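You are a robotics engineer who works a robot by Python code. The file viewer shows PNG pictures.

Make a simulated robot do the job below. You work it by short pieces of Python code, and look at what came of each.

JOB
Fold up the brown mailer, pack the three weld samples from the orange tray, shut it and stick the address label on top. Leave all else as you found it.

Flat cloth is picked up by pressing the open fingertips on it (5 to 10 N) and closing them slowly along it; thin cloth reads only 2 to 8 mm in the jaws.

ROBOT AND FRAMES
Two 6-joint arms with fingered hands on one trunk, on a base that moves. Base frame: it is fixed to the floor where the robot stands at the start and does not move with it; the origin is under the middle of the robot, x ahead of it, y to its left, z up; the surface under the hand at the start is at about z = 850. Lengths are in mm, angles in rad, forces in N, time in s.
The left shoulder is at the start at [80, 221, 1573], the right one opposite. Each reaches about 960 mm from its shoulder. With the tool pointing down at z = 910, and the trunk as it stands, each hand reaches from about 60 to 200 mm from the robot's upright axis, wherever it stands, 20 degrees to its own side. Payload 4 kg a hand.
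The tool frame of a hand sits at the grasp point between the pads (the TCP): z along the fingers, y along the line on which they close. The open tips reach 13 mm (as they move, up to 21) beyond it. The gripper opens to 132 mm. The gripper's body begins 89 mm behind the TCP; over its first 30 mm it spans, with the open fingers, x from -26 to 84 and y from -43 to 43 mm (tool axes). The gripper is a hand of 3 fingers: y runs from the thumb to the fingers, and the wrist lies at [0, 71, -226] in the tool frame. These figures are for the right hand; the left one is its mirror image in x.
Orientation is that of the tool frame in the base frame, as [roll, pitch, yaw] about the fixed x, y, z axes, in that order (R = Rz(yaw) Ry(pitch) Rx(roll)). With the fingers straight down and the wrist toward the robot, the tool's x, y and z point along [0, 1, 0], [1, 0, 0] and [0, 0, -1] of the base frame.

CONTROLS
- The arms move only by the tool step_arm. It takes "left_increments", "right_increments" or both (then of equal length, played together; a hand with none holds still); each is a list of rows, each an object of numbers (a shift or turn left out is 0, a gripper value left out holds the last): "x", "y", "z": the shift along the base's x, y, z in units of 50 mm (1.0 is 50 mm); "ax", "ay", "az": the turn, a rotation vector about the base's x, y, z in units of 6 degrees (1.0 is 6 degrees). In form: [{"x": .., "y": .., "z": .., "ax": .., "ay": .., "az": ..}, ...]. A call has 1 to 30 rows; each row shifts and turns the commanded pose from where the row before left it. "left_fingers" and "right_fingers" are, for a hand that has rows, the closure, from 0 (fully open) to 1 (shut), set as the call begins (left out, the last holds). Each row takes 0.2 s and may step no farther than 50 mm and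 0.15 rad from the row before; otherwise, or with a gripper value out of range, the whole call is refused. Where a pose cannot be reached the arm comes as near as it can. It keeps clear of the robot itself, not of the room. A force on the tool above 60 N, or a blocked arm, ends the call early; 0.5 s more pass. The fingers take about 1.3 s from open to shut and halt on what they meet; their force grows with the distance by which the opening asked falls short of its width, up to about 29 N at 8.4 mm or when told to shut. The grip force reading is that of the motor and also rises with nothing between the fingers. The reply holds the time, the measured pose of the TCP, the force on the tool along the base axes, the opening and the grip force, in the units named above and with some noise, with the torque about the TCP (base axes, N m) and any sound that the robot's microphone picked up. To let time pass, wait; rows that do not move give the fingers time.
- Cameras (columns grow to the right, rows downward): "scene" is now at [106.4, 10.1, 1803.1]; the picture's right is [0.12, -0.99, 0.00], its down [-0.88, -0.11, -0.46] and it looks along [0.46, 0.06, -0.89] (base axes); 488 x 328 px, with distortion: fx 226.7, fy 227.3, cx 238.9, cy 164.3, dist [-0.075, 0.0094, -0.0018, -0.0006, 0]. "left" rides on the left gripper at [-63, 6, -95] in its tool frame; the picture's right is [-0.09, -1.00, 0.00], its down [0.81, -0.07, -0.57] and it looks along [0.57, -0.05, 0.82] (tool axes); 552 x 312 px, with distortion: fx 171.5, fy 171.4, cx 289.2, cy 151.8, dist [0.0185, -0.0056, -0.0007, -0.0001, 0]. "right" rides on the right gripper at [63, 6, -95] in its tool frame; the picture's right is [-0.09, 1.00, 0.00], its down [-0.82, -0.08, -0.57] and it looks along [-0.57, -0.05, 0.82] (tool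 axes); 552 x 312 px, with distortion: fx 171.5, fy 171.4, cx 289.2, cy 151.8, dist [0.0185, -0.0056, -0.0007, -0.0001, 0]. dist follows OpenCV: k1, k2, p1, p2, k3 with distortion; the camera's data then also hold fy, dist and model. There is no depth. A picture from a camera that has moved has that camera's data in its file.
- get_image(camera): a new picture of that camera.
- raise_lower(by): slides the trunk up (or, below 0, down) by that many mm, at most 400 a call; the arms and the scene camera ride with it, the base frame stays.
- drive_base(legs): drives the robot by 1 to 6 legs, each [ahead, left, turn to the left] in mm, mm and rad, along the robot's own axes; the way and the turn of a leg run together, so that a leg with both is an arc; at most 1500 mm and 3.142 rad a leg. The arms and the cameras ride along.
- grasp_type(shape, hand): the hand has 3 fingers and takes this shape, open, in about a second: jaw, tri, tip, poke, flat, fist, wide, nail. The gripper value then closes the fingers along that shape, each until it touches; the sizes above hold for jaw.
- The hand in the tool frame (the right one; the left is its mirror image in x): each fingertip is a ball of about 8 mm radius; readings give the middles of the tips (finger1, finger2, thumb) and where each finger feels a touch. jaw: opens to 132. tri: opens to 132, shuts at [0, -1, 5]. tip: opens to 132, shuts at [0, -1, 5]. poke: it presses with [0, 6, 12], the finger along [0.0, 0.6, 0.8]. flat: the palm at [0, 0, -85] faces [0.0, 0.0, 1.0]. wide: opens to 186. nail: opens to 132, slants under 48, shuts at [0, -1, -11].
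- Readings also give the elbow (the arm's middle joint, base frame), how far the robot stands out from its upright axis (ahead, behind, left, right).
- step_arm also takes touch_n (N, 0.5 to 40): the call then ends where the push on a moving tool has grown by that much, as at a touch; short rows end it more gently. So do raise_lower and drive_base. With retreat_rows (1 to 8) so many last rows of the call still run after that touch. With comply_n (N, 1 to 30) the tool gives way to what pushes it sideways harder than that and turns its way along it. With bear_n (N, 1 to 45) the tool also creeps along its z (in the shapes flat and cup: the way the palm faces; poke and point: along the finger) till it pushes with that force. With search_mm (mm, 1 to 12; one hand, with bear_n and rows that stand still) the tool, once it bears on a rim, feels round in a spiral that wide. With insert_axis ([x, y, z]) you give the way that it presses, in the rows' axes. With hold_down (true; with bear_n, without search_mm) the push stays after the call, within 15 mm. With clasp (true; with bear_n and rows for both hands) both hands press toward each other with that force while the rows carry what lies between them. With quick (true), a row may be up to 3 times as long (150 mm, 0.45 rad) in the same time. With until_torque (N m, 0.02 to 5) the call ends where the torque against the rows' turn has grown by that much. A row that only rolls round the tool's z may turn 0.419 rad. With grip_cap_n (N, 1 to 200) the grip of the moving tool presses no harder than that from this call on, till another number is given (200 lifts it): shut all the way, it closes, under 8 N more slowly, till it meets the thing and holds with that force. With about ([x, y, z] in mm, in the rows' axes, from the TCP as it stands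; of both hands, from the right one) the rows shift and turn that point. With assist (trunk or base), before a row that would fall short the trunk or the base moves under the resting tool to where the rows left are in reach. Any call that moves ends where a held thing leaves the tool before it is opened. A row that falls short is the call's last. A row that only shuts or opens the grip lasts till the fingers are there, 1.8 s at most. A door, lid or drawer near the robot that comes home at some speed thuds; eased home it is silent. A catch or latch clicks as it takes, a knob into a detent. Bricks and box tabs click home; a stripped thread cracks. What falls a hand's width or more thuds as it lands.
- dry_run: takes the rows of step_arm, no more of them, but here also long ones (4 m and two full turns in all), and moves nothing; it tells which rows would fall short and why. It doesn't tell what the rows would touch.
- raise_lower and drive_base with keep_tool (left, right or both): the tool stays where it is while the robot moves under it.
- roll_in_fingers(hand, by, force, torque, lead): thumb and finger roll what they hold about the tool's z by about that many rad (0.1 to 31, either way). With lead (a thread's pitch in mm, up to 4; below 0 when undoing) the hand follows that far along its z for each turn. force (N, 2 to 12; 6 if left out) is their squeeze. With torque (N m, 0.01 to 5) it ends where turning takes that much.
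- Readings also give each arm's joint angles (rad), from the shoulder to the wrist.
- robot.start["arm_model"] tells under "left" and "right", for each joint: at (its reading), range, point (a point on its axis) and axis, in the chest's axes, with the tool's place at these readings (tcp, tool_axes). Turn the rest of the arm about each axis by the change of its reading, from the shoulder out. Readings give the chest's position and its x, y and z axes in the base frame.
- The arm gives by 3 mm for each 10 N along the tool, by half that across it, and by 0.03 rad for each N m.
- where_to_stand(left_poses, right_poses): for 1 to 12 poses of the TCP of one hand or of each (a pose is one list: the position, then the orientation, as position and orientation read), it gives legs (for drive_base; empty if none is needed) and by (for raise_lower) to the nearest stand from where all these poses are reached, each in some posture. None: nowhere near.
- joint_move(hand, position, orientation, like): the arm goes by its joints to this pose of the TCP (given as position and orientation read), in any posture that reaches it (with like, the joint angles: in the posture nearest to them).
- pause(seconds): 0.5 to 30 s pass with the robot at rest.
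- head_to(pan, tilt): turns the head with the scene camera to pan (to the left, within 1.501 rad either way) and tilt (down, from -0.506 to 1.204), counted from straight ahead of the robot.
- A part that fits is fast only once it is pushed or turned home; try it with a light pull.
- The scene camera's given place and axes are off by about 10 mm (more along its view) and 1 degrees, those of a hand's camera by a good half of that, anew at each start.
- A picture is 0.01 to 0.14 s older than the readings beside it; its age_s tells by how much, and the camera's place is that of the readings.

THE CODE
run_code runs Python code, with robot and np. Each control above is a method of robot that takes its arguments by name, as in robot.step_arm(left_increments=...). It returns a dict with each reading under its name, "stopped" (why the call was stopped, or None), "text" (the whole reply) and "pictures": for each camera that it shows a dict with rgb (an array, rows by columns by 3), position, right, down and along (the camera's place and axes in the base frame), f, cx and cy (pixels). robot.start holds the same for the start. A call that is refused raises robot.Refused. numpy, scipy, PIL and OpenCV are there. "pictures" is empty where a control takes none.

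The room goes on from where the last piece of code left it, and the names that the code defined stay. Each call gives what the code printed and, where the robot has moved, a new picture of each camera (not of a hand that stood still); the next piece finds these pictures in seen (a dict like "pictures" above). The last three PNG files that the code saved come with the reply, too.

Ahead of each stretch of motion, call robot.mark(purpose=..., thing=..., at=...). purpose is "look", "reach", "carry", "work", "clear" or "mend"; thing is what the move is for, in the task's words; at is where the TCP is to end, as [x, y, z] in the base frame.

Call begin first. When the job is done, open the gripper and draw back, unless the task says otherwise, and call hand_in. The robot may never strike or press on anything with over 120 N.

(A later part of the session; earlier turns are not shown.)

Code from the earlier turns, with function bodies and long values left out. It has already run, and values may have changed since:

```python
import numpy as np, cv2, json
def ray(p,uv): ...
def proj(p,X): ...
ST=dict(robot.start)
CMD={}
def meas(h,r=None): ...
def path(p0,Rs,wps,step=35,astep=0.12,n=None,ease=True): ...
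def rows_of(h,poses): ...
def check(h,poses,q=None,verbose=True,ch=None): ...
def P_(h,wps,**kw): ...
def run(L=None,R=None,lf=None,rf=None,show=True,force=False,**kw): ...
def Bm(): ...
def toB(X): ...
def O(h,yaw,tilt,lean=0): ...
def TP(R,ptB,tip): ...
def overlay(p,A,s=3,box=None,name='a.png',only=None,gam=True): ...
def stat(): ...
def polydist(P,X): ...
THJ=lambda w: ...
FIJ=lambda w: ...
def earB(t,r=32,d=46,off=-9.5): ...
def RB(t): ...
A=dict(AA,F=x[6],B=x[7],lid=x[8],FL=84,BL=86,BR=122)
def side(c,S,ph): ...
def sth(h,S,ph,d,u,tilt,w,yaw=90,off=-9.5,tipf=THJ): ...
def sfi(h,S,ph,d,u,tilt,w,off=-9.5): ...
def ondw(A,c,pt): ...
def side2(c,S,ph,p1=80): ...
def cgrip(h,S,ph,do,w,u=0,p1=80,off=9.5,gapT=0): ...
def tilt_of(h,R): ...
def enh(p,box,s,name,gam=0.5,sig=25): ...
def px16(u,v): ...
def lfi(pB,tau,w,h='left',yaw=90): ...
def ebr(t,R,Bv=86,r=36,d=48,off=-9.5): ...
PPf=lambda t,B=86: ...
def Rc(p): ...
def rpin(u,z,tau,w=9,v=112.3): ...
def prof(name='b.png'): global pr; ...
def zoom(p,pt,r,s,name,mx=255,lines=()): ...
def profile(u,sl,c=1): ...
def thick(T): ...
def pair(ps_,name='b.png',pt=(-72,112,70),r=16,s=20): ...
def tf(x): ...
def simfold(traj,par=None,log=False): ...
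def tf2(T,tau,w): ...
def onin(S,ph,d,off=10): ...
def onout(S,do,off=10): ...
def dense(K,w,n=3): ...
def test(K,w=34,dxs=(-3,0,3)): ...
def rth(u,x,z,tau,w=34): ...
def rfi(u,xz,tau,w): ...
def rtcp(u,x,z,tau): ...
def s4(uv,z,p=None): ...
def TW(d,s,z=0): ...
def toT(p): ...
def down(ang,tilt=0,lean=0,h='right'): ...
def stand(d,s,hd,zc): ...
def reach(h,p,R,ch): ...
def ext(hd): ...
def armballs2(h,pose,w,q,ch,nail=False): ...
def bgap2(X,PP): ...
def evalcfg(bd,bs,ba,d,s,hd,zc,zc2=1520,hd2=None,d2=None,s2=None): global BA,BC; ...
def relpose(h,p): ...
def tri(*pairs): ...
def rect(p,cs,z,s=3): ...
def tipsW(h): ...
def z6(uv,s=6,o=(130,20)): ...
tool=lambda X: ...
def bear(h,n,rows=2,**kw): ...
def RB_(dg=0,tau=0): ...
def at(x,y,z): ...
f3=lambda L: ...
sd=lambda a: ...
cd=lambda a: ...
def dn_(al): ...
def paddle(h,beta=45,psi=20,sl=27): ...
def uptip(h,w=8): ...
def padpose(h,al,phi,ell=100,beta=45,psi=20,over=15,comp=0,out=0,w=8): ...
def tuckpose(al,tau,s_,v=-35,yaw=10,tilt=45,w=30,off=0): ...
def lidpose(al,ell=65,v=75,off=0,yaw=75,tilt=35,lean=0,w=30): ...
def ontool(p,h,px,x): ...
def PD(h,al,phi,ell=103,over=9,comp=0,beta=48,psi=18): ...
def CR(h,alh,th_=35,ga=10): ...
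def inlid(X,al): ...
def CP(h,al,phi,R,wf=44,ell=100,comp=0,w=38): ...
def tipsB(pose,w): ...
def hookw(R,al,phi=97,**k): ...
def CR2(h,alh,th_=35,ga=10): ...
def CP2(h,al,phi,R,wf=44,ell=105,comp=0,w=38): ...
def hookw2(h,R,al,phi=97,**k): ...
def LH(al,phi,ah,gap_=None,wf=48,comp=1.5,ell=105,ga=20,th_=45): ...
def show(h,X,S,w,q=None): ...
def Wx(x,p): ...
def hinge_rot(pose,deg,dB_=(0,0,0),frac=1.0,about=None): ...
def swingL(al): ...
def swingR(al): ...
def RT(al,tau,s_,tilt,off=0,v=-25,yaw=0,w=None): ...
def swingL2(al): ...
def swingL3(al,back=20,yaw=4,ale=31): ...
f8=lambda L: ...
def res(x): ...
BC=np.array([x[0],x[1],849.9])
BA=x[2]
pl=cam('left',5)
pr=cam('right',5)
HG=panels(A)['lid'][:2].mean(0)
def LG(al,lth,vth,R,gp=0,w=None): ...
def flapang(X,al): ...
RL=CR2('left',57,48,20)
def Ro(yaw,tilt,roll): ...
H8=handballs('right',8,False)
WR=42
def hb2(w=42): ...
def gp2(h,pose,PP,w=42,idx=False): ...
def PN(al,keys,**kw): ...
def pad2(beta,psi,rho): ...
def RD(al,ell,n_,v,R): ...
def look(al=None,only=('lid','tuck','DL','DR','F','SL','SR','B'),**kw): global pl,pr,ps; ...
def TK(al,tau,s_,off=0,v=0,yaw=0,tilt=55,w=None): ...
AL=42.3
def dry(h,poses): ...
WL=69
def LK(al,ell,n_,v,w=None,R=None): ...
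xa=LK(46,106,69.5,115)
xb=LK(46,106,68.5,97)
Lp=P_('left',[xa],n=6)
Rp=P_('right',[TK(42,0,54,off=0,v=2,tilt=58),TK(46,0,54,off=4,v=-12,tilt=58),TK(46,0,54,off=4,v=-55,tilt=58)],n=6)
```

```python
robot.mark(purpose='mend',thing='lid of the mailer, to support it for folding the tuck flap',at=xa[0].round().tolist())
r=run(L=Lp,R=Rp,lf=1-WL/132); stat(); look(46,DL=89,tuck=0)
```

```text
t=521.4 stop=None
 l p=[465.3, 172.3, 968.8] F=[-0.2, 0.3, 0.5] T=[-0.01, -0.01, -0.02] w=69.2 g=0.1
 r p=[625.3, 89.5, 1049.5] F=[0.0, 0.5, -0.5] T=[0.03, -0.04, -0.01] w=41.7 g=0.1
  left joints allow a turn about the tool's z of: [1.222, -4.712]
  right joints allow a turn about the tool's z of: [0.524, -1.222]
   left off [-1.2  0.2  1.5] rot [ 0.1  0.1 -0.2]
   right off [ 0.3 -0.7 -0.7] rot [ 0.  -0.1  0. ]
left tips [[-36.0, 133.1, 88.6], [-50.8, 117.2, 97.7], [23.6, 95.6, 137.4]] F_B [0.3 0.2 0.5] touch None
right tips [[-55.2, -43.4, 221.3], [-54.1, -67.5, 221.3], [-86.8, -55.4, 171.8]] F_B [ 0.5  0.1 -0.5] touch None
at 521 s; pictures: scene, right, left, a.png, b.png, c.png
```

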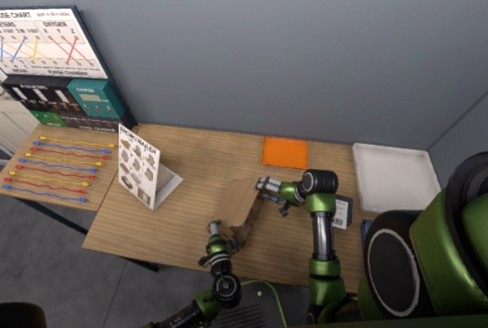

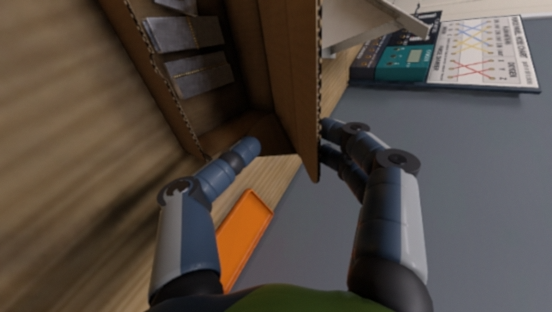

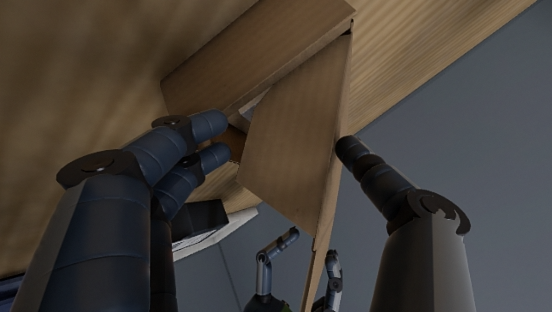

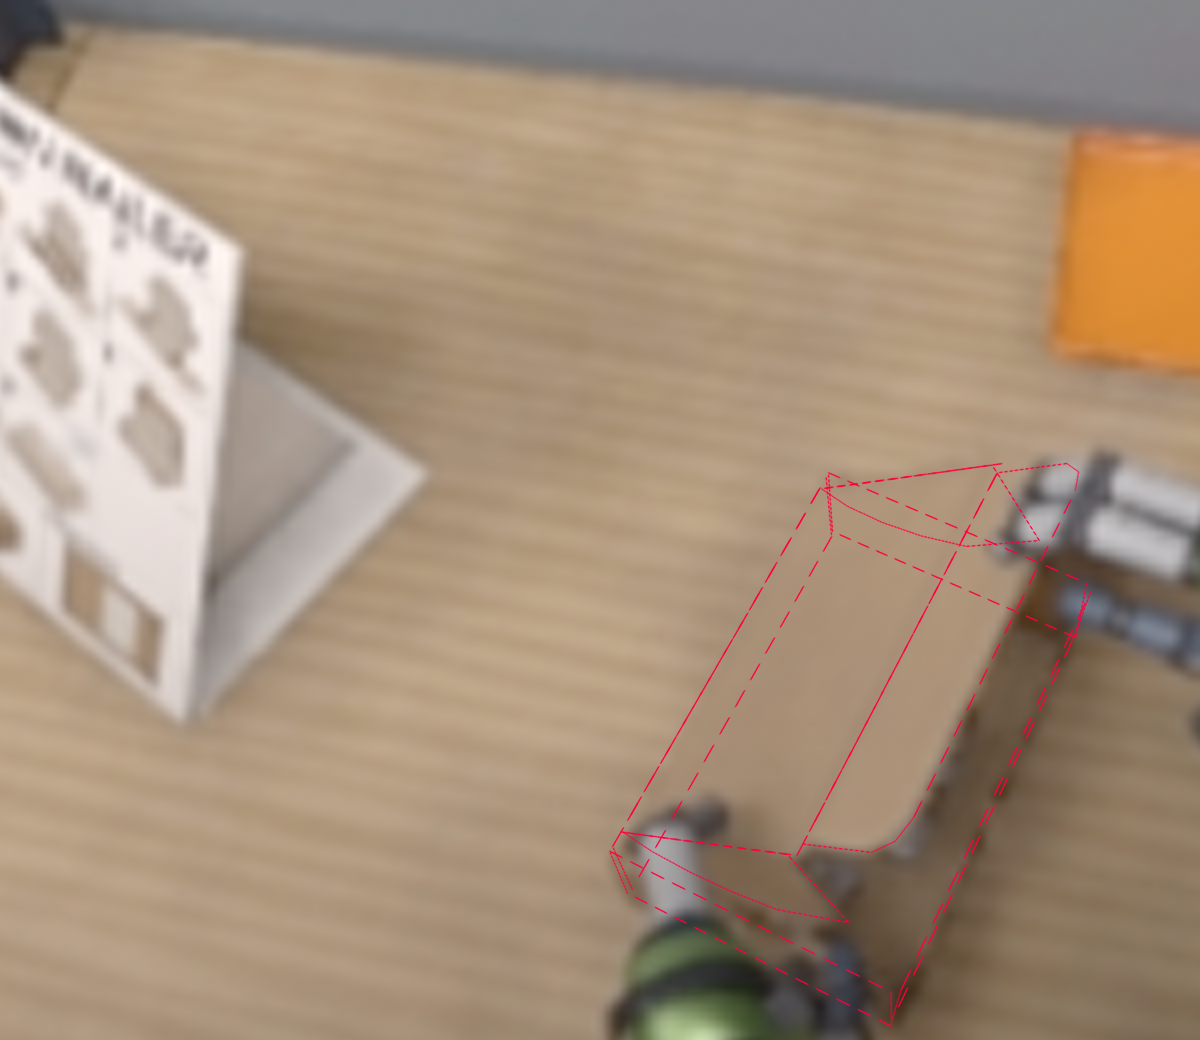

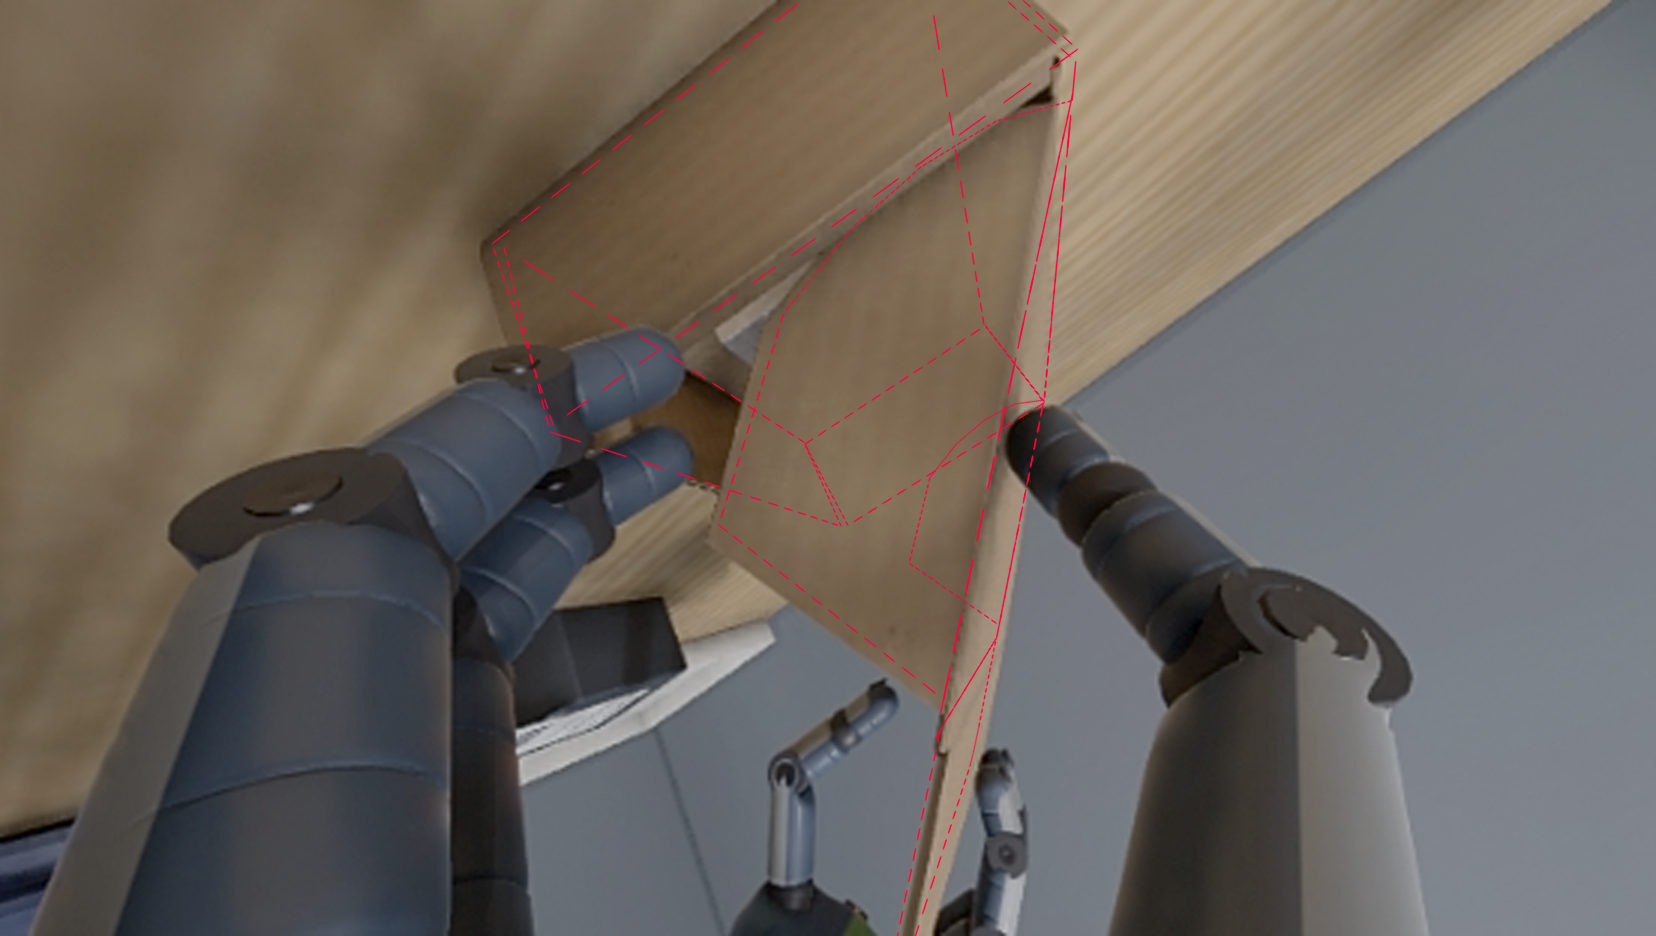

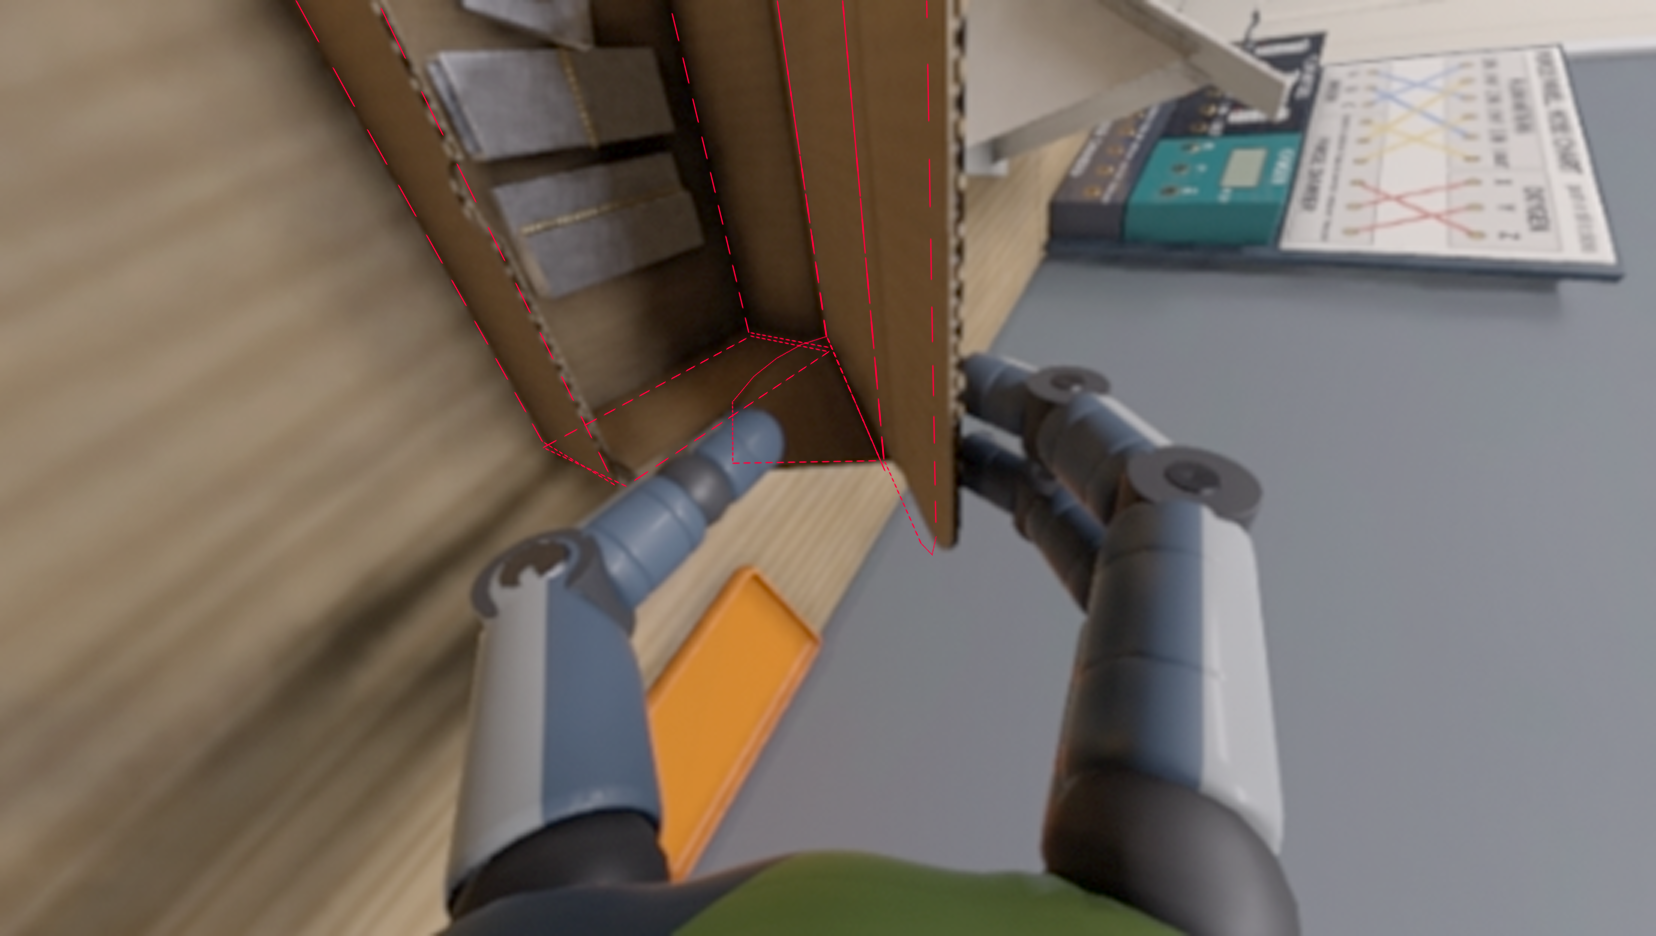

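```python
xb=LK(46.7,106,68.5,95.5)
Lp=P_('left',[xb],n=3)
tt=[(46.5,0,1.5),(46.5,0,1),(46.3,0,0),(45.5,4,-.5),(45,12,-1),(45,21,-1.5),(45,30,-1.5),(45,39,-2),(45,48,-2)]
Rp=[TK(a,t,54-t*0.08,off=o,v=-55,tilt=58) for a,t,o in tt]
check('left',Lp); check('right',Rp); dry('right',Rp)
robot.mark(purpose='work',thing='tuck flap of the lid',at=Rp[-1][0].round().tolist())
r=run(L=Lp,R=Rp); stat(); look(45,DL=89,tuck=45)
```

```text
left n 3 min margin 0.65 bad [] q [-1.19, -0.37, 1.86, -1.33, -1.24, -1.12]
right n 9 min margin 0.27 bad [] q [0.35, -0.34, 2.08, 0.29, -1.63, -1.18]
every row is in reach
right fingertips at the last pose, as now bent (base frame): [[613.0, 85.0, 1026.0], [637.0, 83.0, 1026.0], [621.0, 52.0, 977.0]]
t=523.8 stop=None
 l p=[485.8, 169.6, 968.3] F=[-0.4, -1.2, -2.3] T=[0.11, -0.02, 0.0] w=71.1 g=0.0
 r p=[622.5, 64.8, 1005.4] F=[-0.1, -0.1, 4.9] T=[0.07, -0.03, 0.0] w=41.5 g=0.0
  left_touch: [[-7.2, 46.8, 13.7], None, None]
  right_touch: [[11.6, 22.4, 6.5], [-11.5, 22.3, 6.0], None]
  left joints allow a turn about the tool's z of: [1.222, -4.712]
  right joints allow a turn about the tool's z of: [0.698, -0.175]
   left off [-0.2 -1.2 -1.2] rot [ 0.2  0.1 -0.2]
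   right off [ 0.4 -1.1  0.3] rot [ 0.2 -0.1 -0.4]
left tips [[-37.9, 113.6, 85.8], [-51.0, 96.6, 97.1], [23.3, 74.9, 137.0]] F_B [-1.2  0.3 -2.3] touch [[-41.2, 105.2, 81.1], None, None]
right tips [[-80.1, -43.6, 177.2], [-79.8, -68.0, 177.3], [-111.5, -55.5, 127.6]] F_B [-0.1  0.1  4.9] touch [[-82.2, -44.0, 171.1], [-82.8, -67.1, 171.3], None]
at 524 s; pictures: scene, right, left, a.png, b.png, c.png
```

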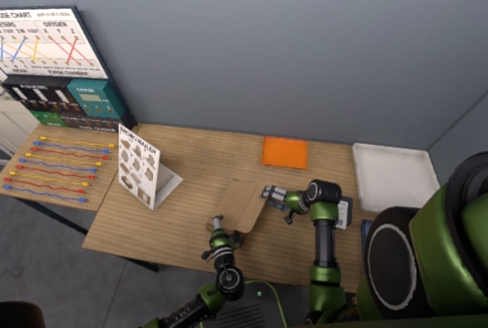

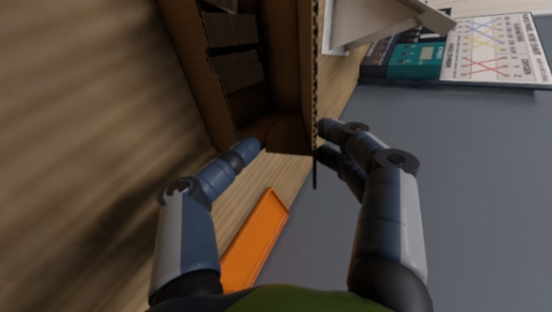

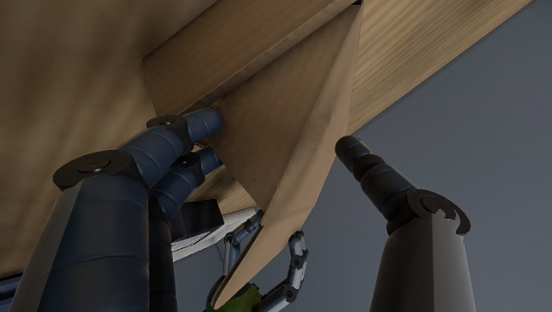

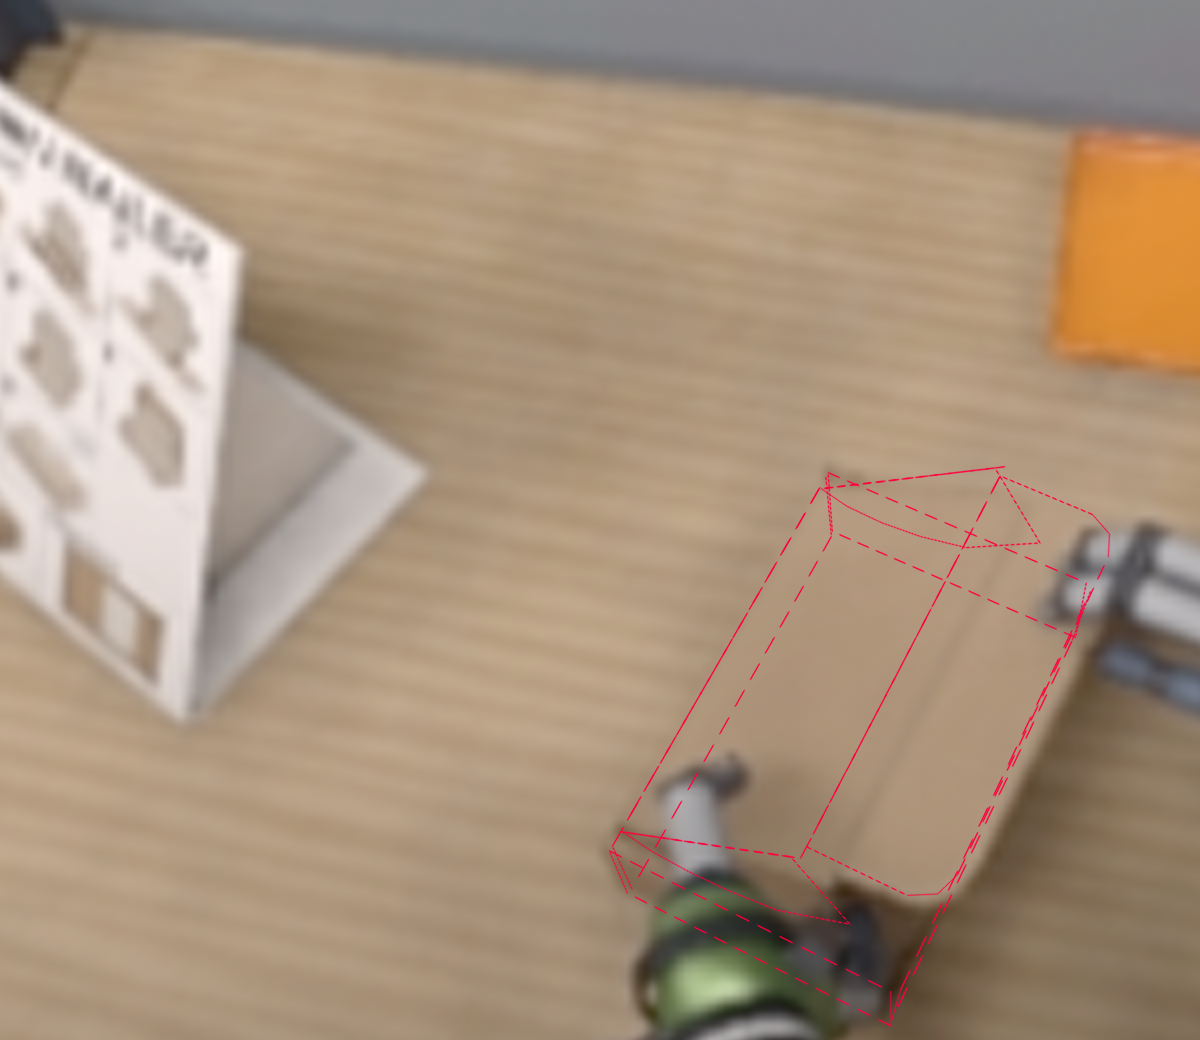

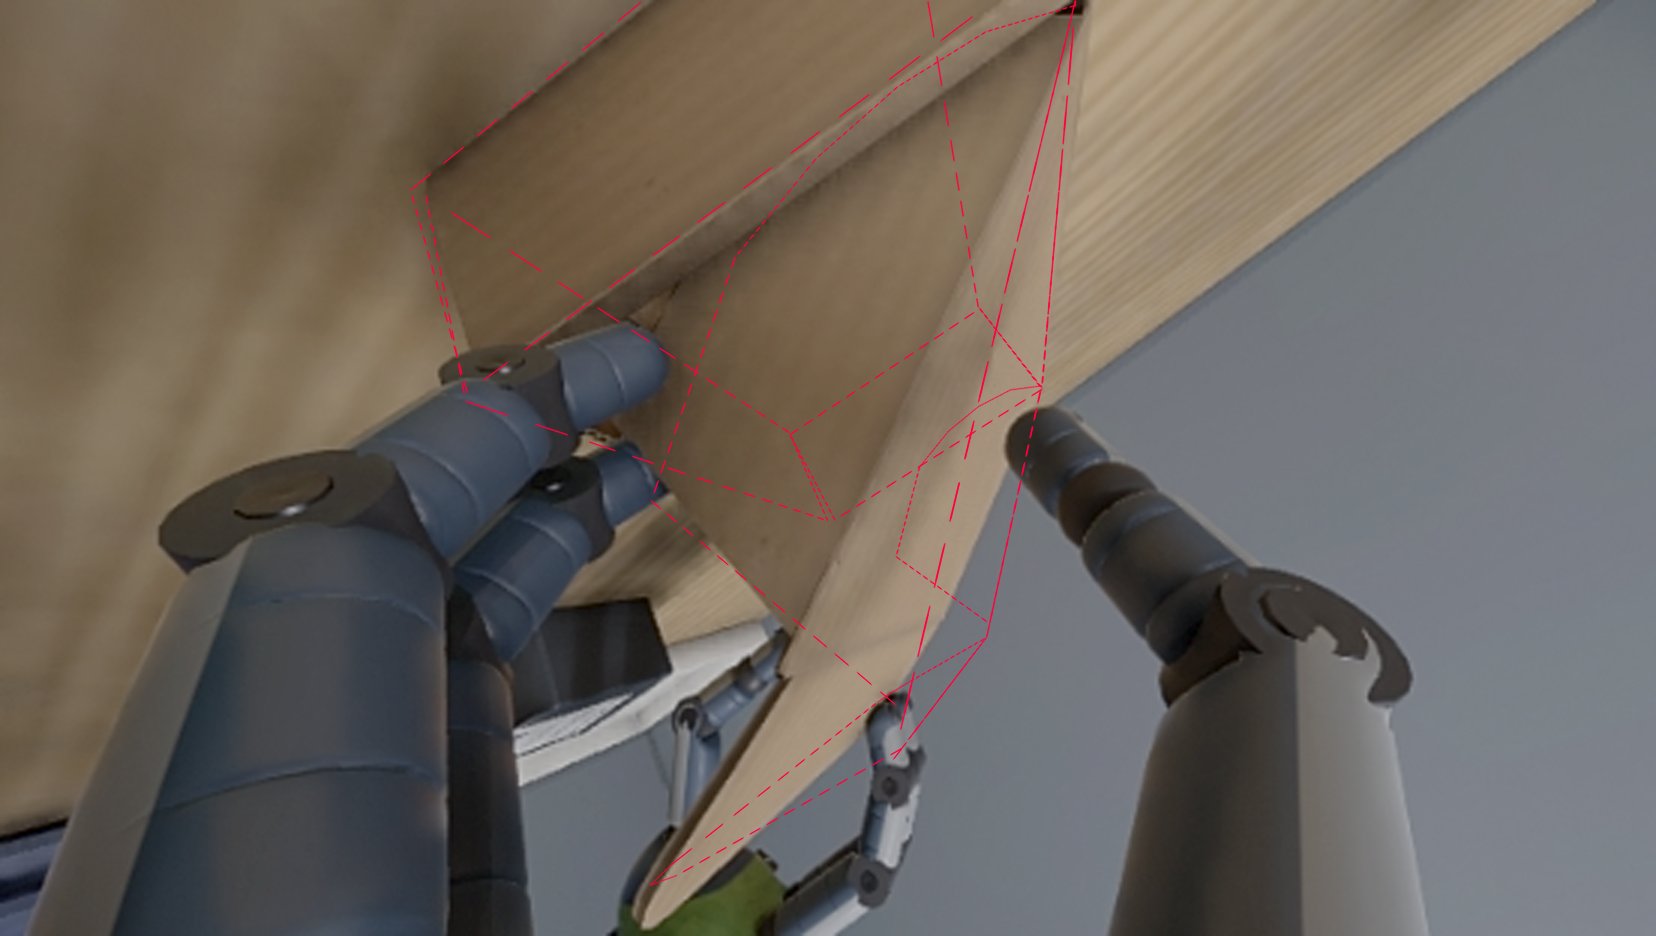

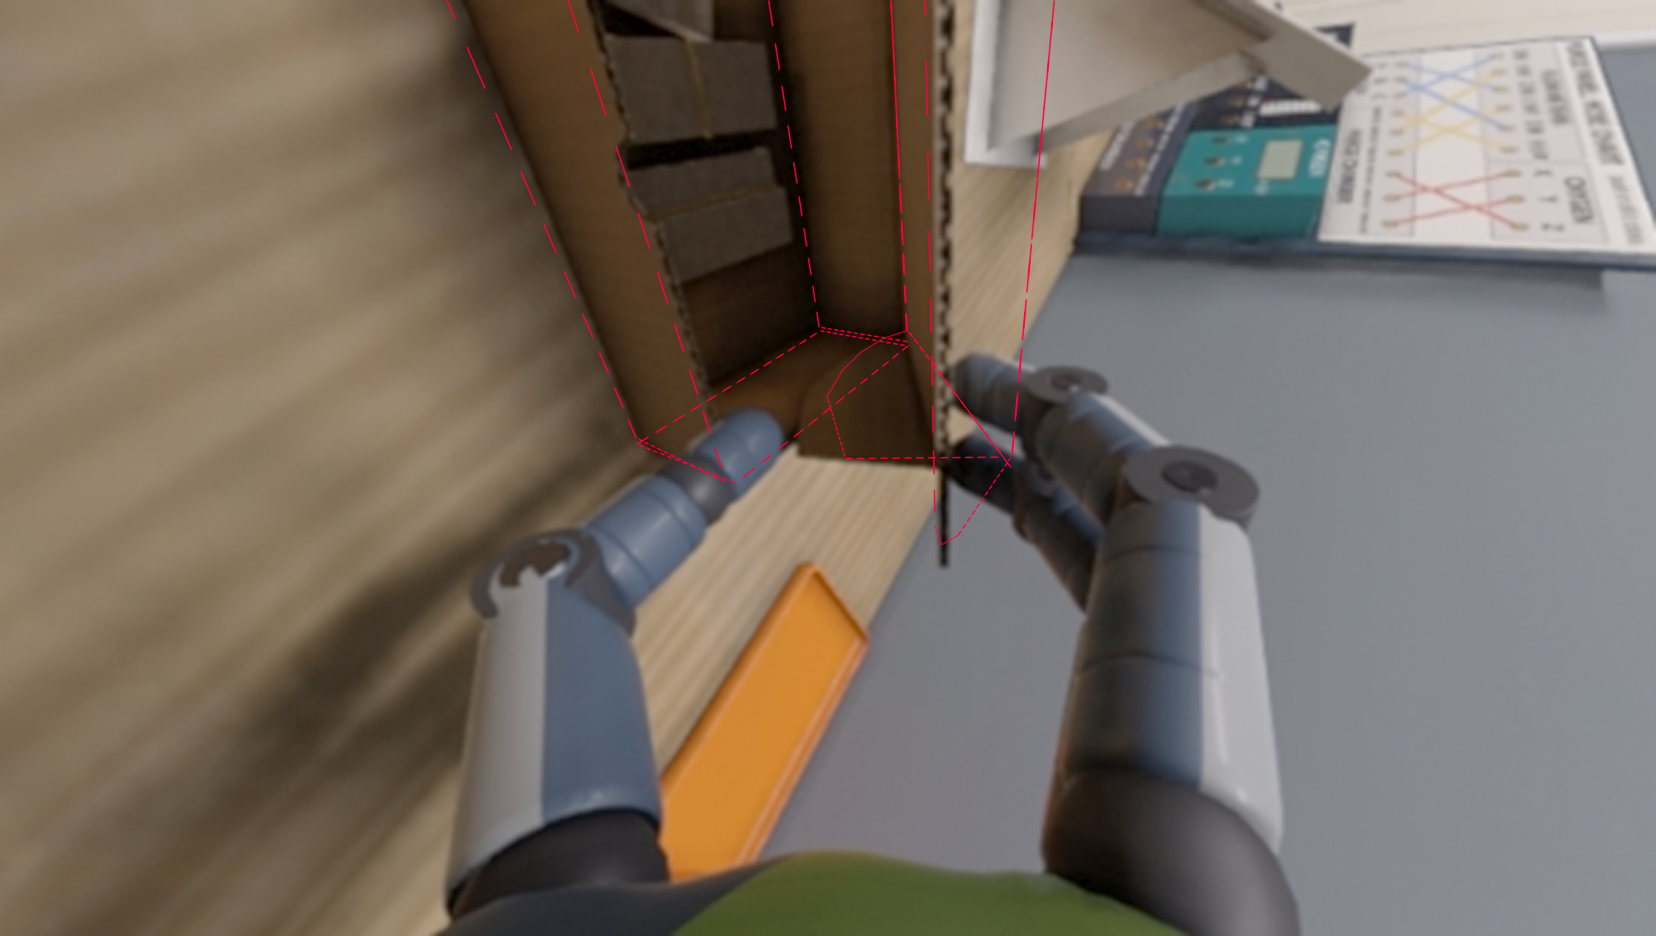

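```python
p_,R_=meas('left'); o_=(np.array(pl['position'])-p_)@R_
for uv,xp in (((503,362),-20.5),((283,495),-23),((552,485),3.5),((1300,615),-11)):
    r_=ray(pl,f3([uv]))[0]@R_; print(uv,(o_+r_*(xp-o_[0])/r_[0]).round(1))
print(np.array(ST['left_fingertips']).round(1))
A.update(lid=180-A['B']-34.5,tuck=7,DL=92,DR=89)
overlay(pl,A,s=5,box=(120,0,380,312),name='b.png',only=['lid','tuck','DL','SL','SL1','B']); overlay(pr,A,s=4,box=(130,0,400,240),name='c.png',only=['lid','tuck','DR','F','SR','SR1','B'])
enh(pl,(170,80,270,190),10,'a.png')
print((Bm().T@RL).round(2))
```

```text
(503, 362) [-20.5  55.4 -15.2]
(283, 495) [-23.   55.  -51.1]
(552, 485) [  3.5  53.7 -15.9]
(1300, 615) [-11.  -58.4 -47.7]
[[-13.   44.6   5.6]
 [ 11.2  43.2   5. ]
 [ -0.2 -43.1   4.6]]
[[-0.6 -0.8  0.2]
 [-0.7  0.3 -0.6]
 [ 0.4 -0.5 -0.8]]
at 524 s; pictures: b.png, c.png, a.png
```

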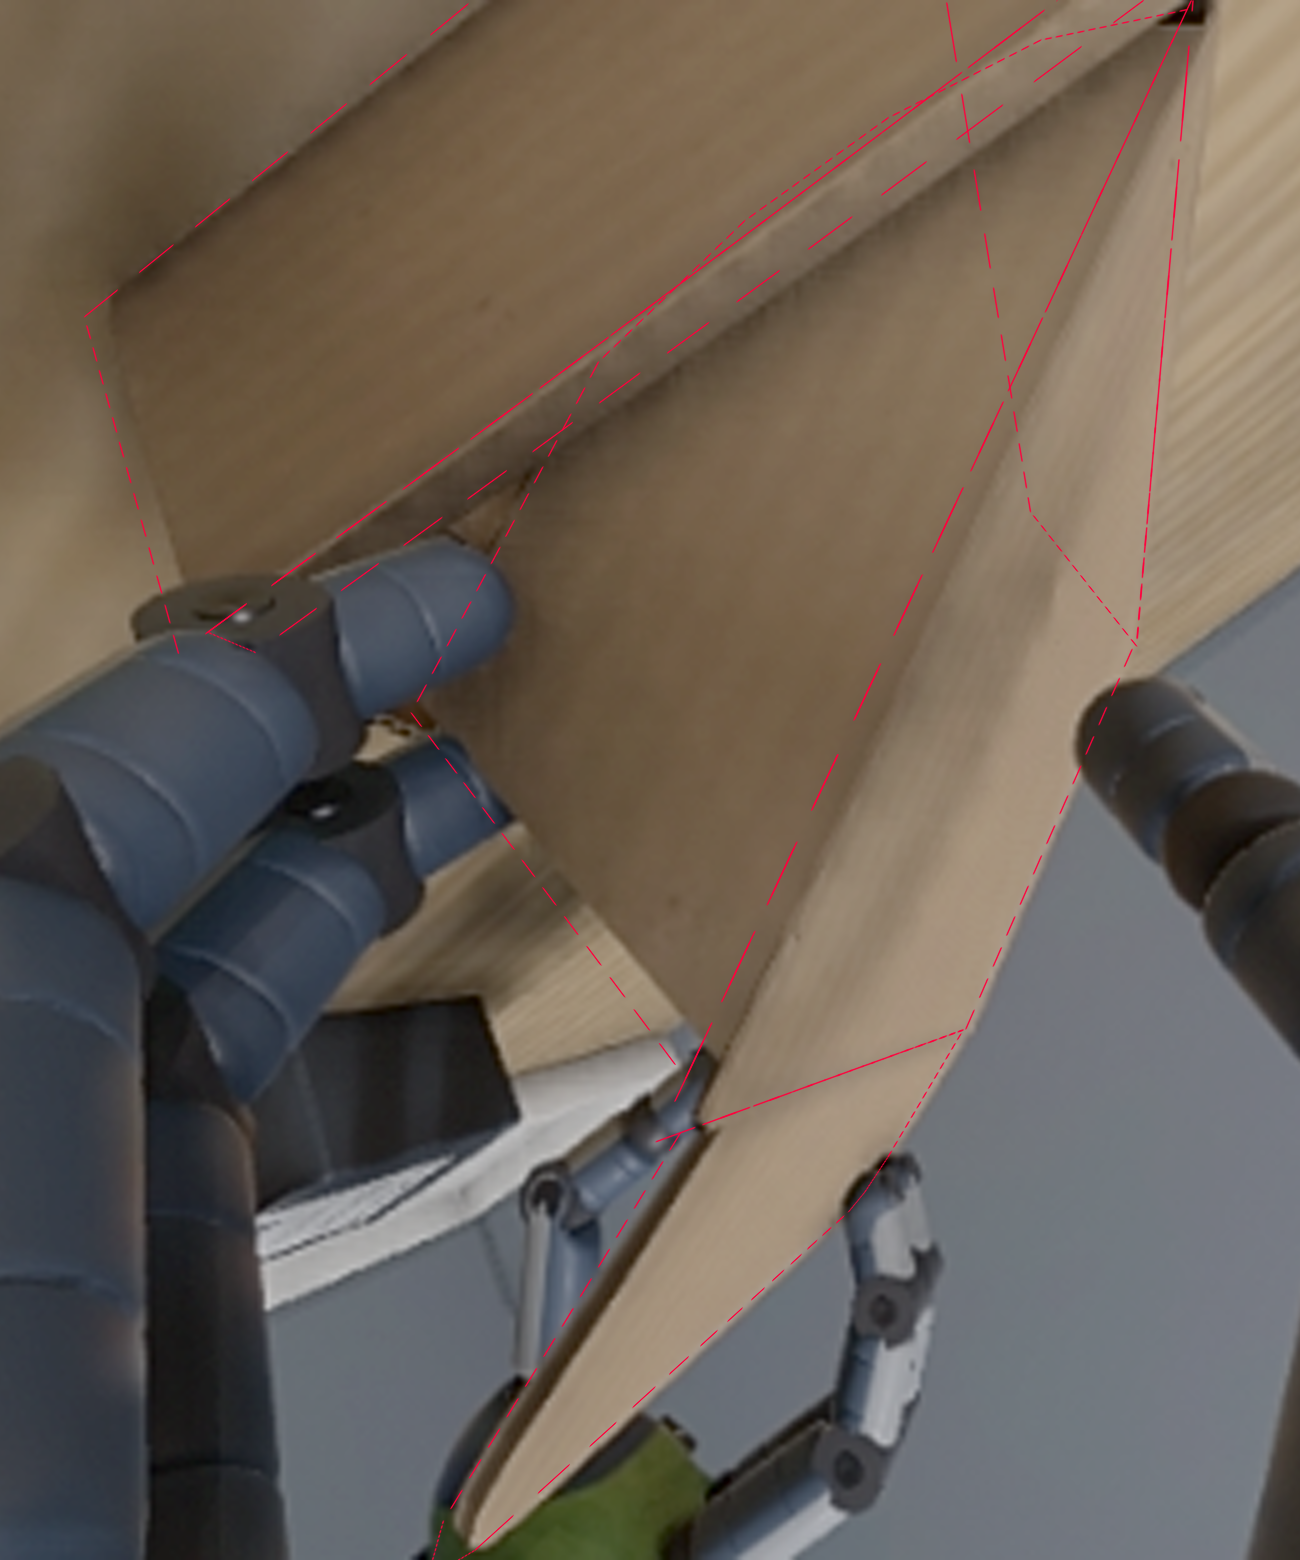

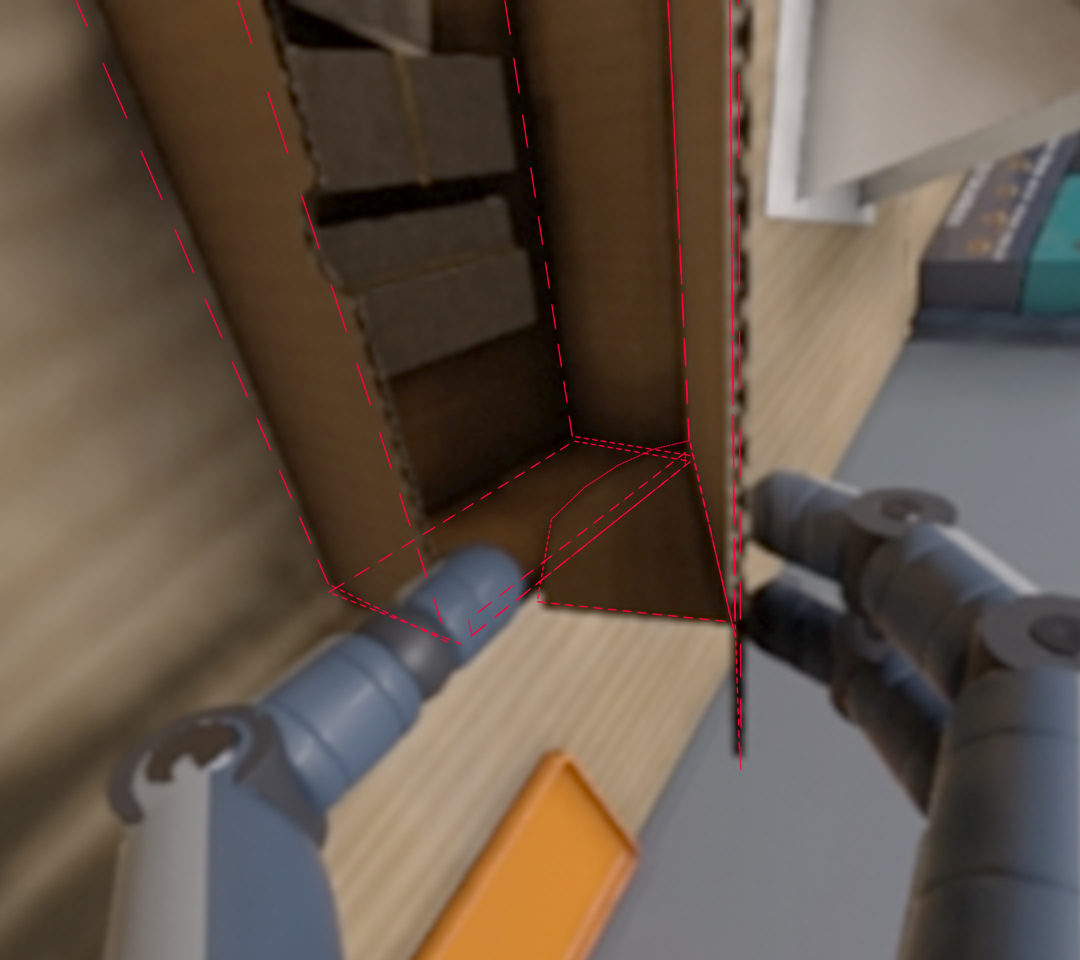

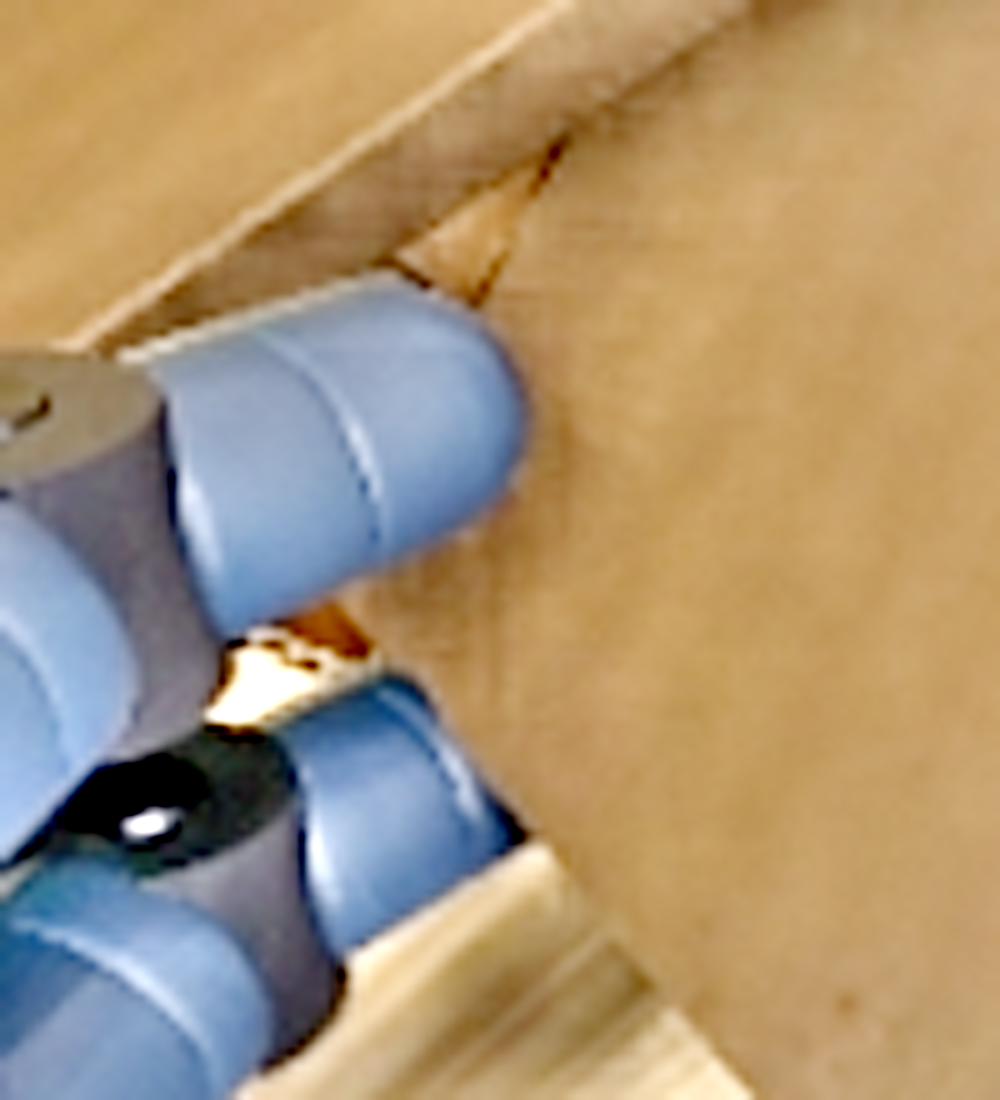

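```python
from scipy.optimize import least_squares
def cx_(uv,s,o): return (np.array(uv,float)+.5)/s-.5+o
def lidpt(al,l,n_,v): d,n=dn_(al); return np.array([74.8,0,69])+l*d+n_*n+[0,v,0]
def tkpt(al,tau,s_,v,m_=0): d,n=dn_(al); return np.array([74.8,0,69])+146*d+s_*(cd(tau)*d+sd(tau)*n)+m_*(-sd(tau)*d+cd(tau)*n)+[0,v,0]
def fitbox(obs,x0,free):
    x0=np.array(x0,float)
    def res(z):
        x=x0.copy(); x[free]=z
        return np.concatenate([(proj(p,Wx(x,f(x) if callable(f) else f))[0]-uv)*w_ for p,uv,f,w_ in obs]+[(z-x0[free])*0.02])
    s=least_squares(res,x0[free]); x=x0.copy(); x[free]=s.x; print('fit',x.round(1),'res',res(s.x)[:2*len(obs)].round(1).tolist()); return x
obs=[(pl,cx_((108,292),5,(120,0)),(-75,117,0),1),(pl,cx_((700,1125),5,(120,0)),lambda x:lidpt(x[3],146,-1,105),1),(pl,cx_((1205,15),5,(120,0)),(74,106.5,70.5),.5),
 (pr,cx_((333,590),4,(130,0)),(-75.5,-113,0),1),(pr,cx_((312,190),4,(130,0)),(-78,11,68),.5),(pr,cx_((352,295),4,(130,0)),(-78,-11,68),.5),(pr,cx_((572,440),4,(130,0)),(72.5,-107.5,3),1),(pr,cx_((735,622),4,(130,0)),lambda x:lidpt(x[3],143,1,-104),1)]
x=fitbox(obs,[BC[0],BC[1],BA,34.5,6],[0,1,2,3]); print(toB([x[0],x[1],850]))
```

```text
fit [582.2 172.7  82.6  34.5   6. ] res [-0.6, 1.2, 0.5, -0.0, 1.8, -1.7, -1.1, -0.4, 0.4, -0.1, -0.3, 0.7, 0.7, -1.6, -0.6, 2.5]
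[ 2.8 -2.7  0.1]
at 524 s; pictures: none, as the robot has not moved
```

```python
BC=np.array([x[0],x[1],849.9]); BA=x[2]
def hb2(w=42):
    B_=[]; dy=np.interp(w,[8,42,69,132],[29.5,45.5,54,72]); dz=np.interp(w,[8,42,69,132],[-10,-13,-15.5,-18]); py=np.interp(w,[8,42,69,132],[42,52,55,57]); pz=np.interp(w,[8,42,69,132],[-43,-48,-51,-52])
    for x_ in (12,-12):
        J=np.array([[x_,w/2+8,5,8],[x_,dy,dz,9.5],[x_,py,pz,12],[x_,30,-110,14]])
        for a,b in zip(J[:-1],J[1:]): B_+= [a+(b-a)*t for t in np.linspace(0,1,5)[:-1]]
    J=np.array([[0,-w/2-9,4.3,8.5],[0,-dy,dz,9.5],[0,-py-2,pz+2,12],[0,-32,-110,14]])
    for a,b in zip(J[:-1],J[1:]): B_+= [a+(b-a)*t for t in np.linspace(0,1,5)[:-1]]
    return np.vstack([B_,H8[30:]])
def L1(al,ell,n_,v,R,w=None):
    d,n=dn_(al); F=np.array([[12,(w or WL)/2+8,5],[-12,(w or WL)/2+8,5]]); k=np.argmax((F@R.T)@(Bm()@[0,1,0]))
    return (TP(R,HG+ell*d+n_*n+[0,v,0],F[k]),R)
def fgap(x,al,w=None):
    H_=hb2(w or WL).copy(); H_[:,0]*=-1; X=toB(x[0]+H_[:,:3]@x[1].T); PP=PN(al,('DL','SL1','lid'),DL=89); o=[]
    for a,b in ((0,8),(12,20),(24,32)): o.append({k:round(float((polydist(P,X[a:b])-H_[a:b,3]-(0 if k=='DL' else 1.5)).min()),1) for k,P in PP.items()})
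    return o
for ah,th_,ga in ((50,25,15),(50,15,15),(46,20,20),(42,25,20),(50,30,20)):
    R=CR2('left',ah,th_,ga); xb=L1(52,74,67,95,R); print(ah,th_,ga,inlid(tipsB(xb,WL),52).round(0).tolist(),fgap(xb,52)); check('left',path(*CMD['left'],[xb])); dry('left',path(*CMD['left'],[xb]))
def RTU(al,s_,tilt,v=-55,off=0): d,n=dn_(al); R=O('right',0,tilt); return (TP(R,HG+(146+s_)*d+(9.8+off)*n+[0,v,0],THJ(WR)),R)
for tilt in (58,66): xr=RTU(52,42,tilt); check('right',path(*CMD['right'],[xr])); dry('right',path(*CMD['right'],[xr]))
```

```text
50 25 15 [[96.0, 70.0, 85.0], [74.0, 67.0, 95.0], [88.0, -14.0, 68.0]] [{'lid': 57.5, 'DL': 2.9, 'SL1': 8.0}, {'lid': 60.9, 'DL': 8.0, 'SL1': 23.3}, {'lid': 4.5, 'DL': 24.1, 'SL1': 77.6}]
left n 4 min margin 0.70 bad [] q [-1.06, -0.45, 1.71, -1.83, -0.98, -0.49]
every row is in reach
left fingertips at the last pose, as now bent (base frame): [[485.0, 159.0, 934.0], [492.0, 143.0, 951.0], [519.0, 212.0, 997.0]]
50 15 15 [[97.0, 69.0, 89.0], [74.0, 67.0, 95.0], [89.0, -15.0, 70.0]] [{'lid': 57.5, 'DL': 2.7, 'SL1': 6.3}, {'lid': 59.9, 'DL': 6.0, 'SL1': 22.7}, {'lid': 5.0, 'DL': 24.2, 'SL1': 77.5}]
left n 5 min margin 0.67 bad [] q [-0.94, -0.48, 1.64, -2.14, -0.87, -0.11]
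every row is in reach
left fingertips at the last pose, as now bent (base frame): [[485.0, 159.0, 934.0], [488.0, 144.0, 953.0], [517.0, 213.0, 998.0]]
46 20 20 [[96.0, 72.0, 87.0], [74.0, 67.0, 95.0], [94.0, -11.0, 62.0]] [{'lid': 57.5, 'DL': 2.1, 'SL1': 7.6}, {'lid': 62.6, 'DL': 8.0, 'SL1': 22.0}, {'lid': 1.0, 'DL': 24.7, 'SL1': 82.6}]
left n 4 min margin 0.67 bad [] q [-0.96, -0.48, 1.72, -2.01, -0.79, -0.39]
every row is in reach
left fingertips at the last pose, as now bent (base frame): [[484.0, 160.0, 934.0], [490.0, 142.0, 950.0], [524.0, 205.0, 999.0]]
42 25 20 [[95.0, 74.0, 85.0], [74.0, 67.0, 95.0], [99.0, -9.0, 61.0]] [{'lid': 57.5, 'DL': 2.6, 'SL1': 7.9}, {'lid': 64.7, 'DL': 11.1, 'SL1': 20.2}, {'lid': -0.8, 'DL': 21.3, 'SL1': 85.5}]
left n 4 min margin 0.69 bad [] q [-1.06, -0.45, 1.73, -1.88, -0.92, -0.63]
every row is in reach
left fingertips at the last pose, as now bent (base frame): [[485.0, 160.0, 934.0], [492.0, 141.0, 948.0], [524.0, 201.0, 1002.0]]
50 30 20 [[95.0, 72.0, 84.0], [74.0, 67.0, 95.0], [87.0, -12.0, 61.0]] [{'lid': 57.5, 'DL': 2.2, 'SL1': 9.1}, {'lid': 60.6, 'DL': 6.8, 'SL1': 24.0}, {'lid': 1.5, 'DL': 26.5, 'SL1': 79.7}]
left n 3 min margin 0.71 bad [] q [-1.04, -0.45, 1.78, -1.69, -0.9, -0.72]
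every row is in reach
left fingertips at the last pose, as now bent (base frame): [[485.0, 160.0, 934.0], [494.0, 143.0, 949.0], [526.0, 209.0, 995.0]]
right n 4 min margin 0.18 bad [] q [0.13, -0.21, 2.22, 0.27, -1.83, -0.9]
every row is in reach
right fingertips at the last pose, as now bent (base frame): [[623.0, 149.0, 1110.0], [647.0, 145.0, 1110.0], [631.0, 115.0, 1060.0]]
right n 3 min margin 0.30 bad [] q [0.22, -0.26, 2.2, 0.4, -1.7, -0.98]
every row is in reach
right fingertips at the last pose, as now bent (base frame): [[622.0, 142.0, 1114.0], [646.0, 138.0, 1114.0], [631.0, 115.0, 1061.0]]
at 524 s; pictures: scene
```

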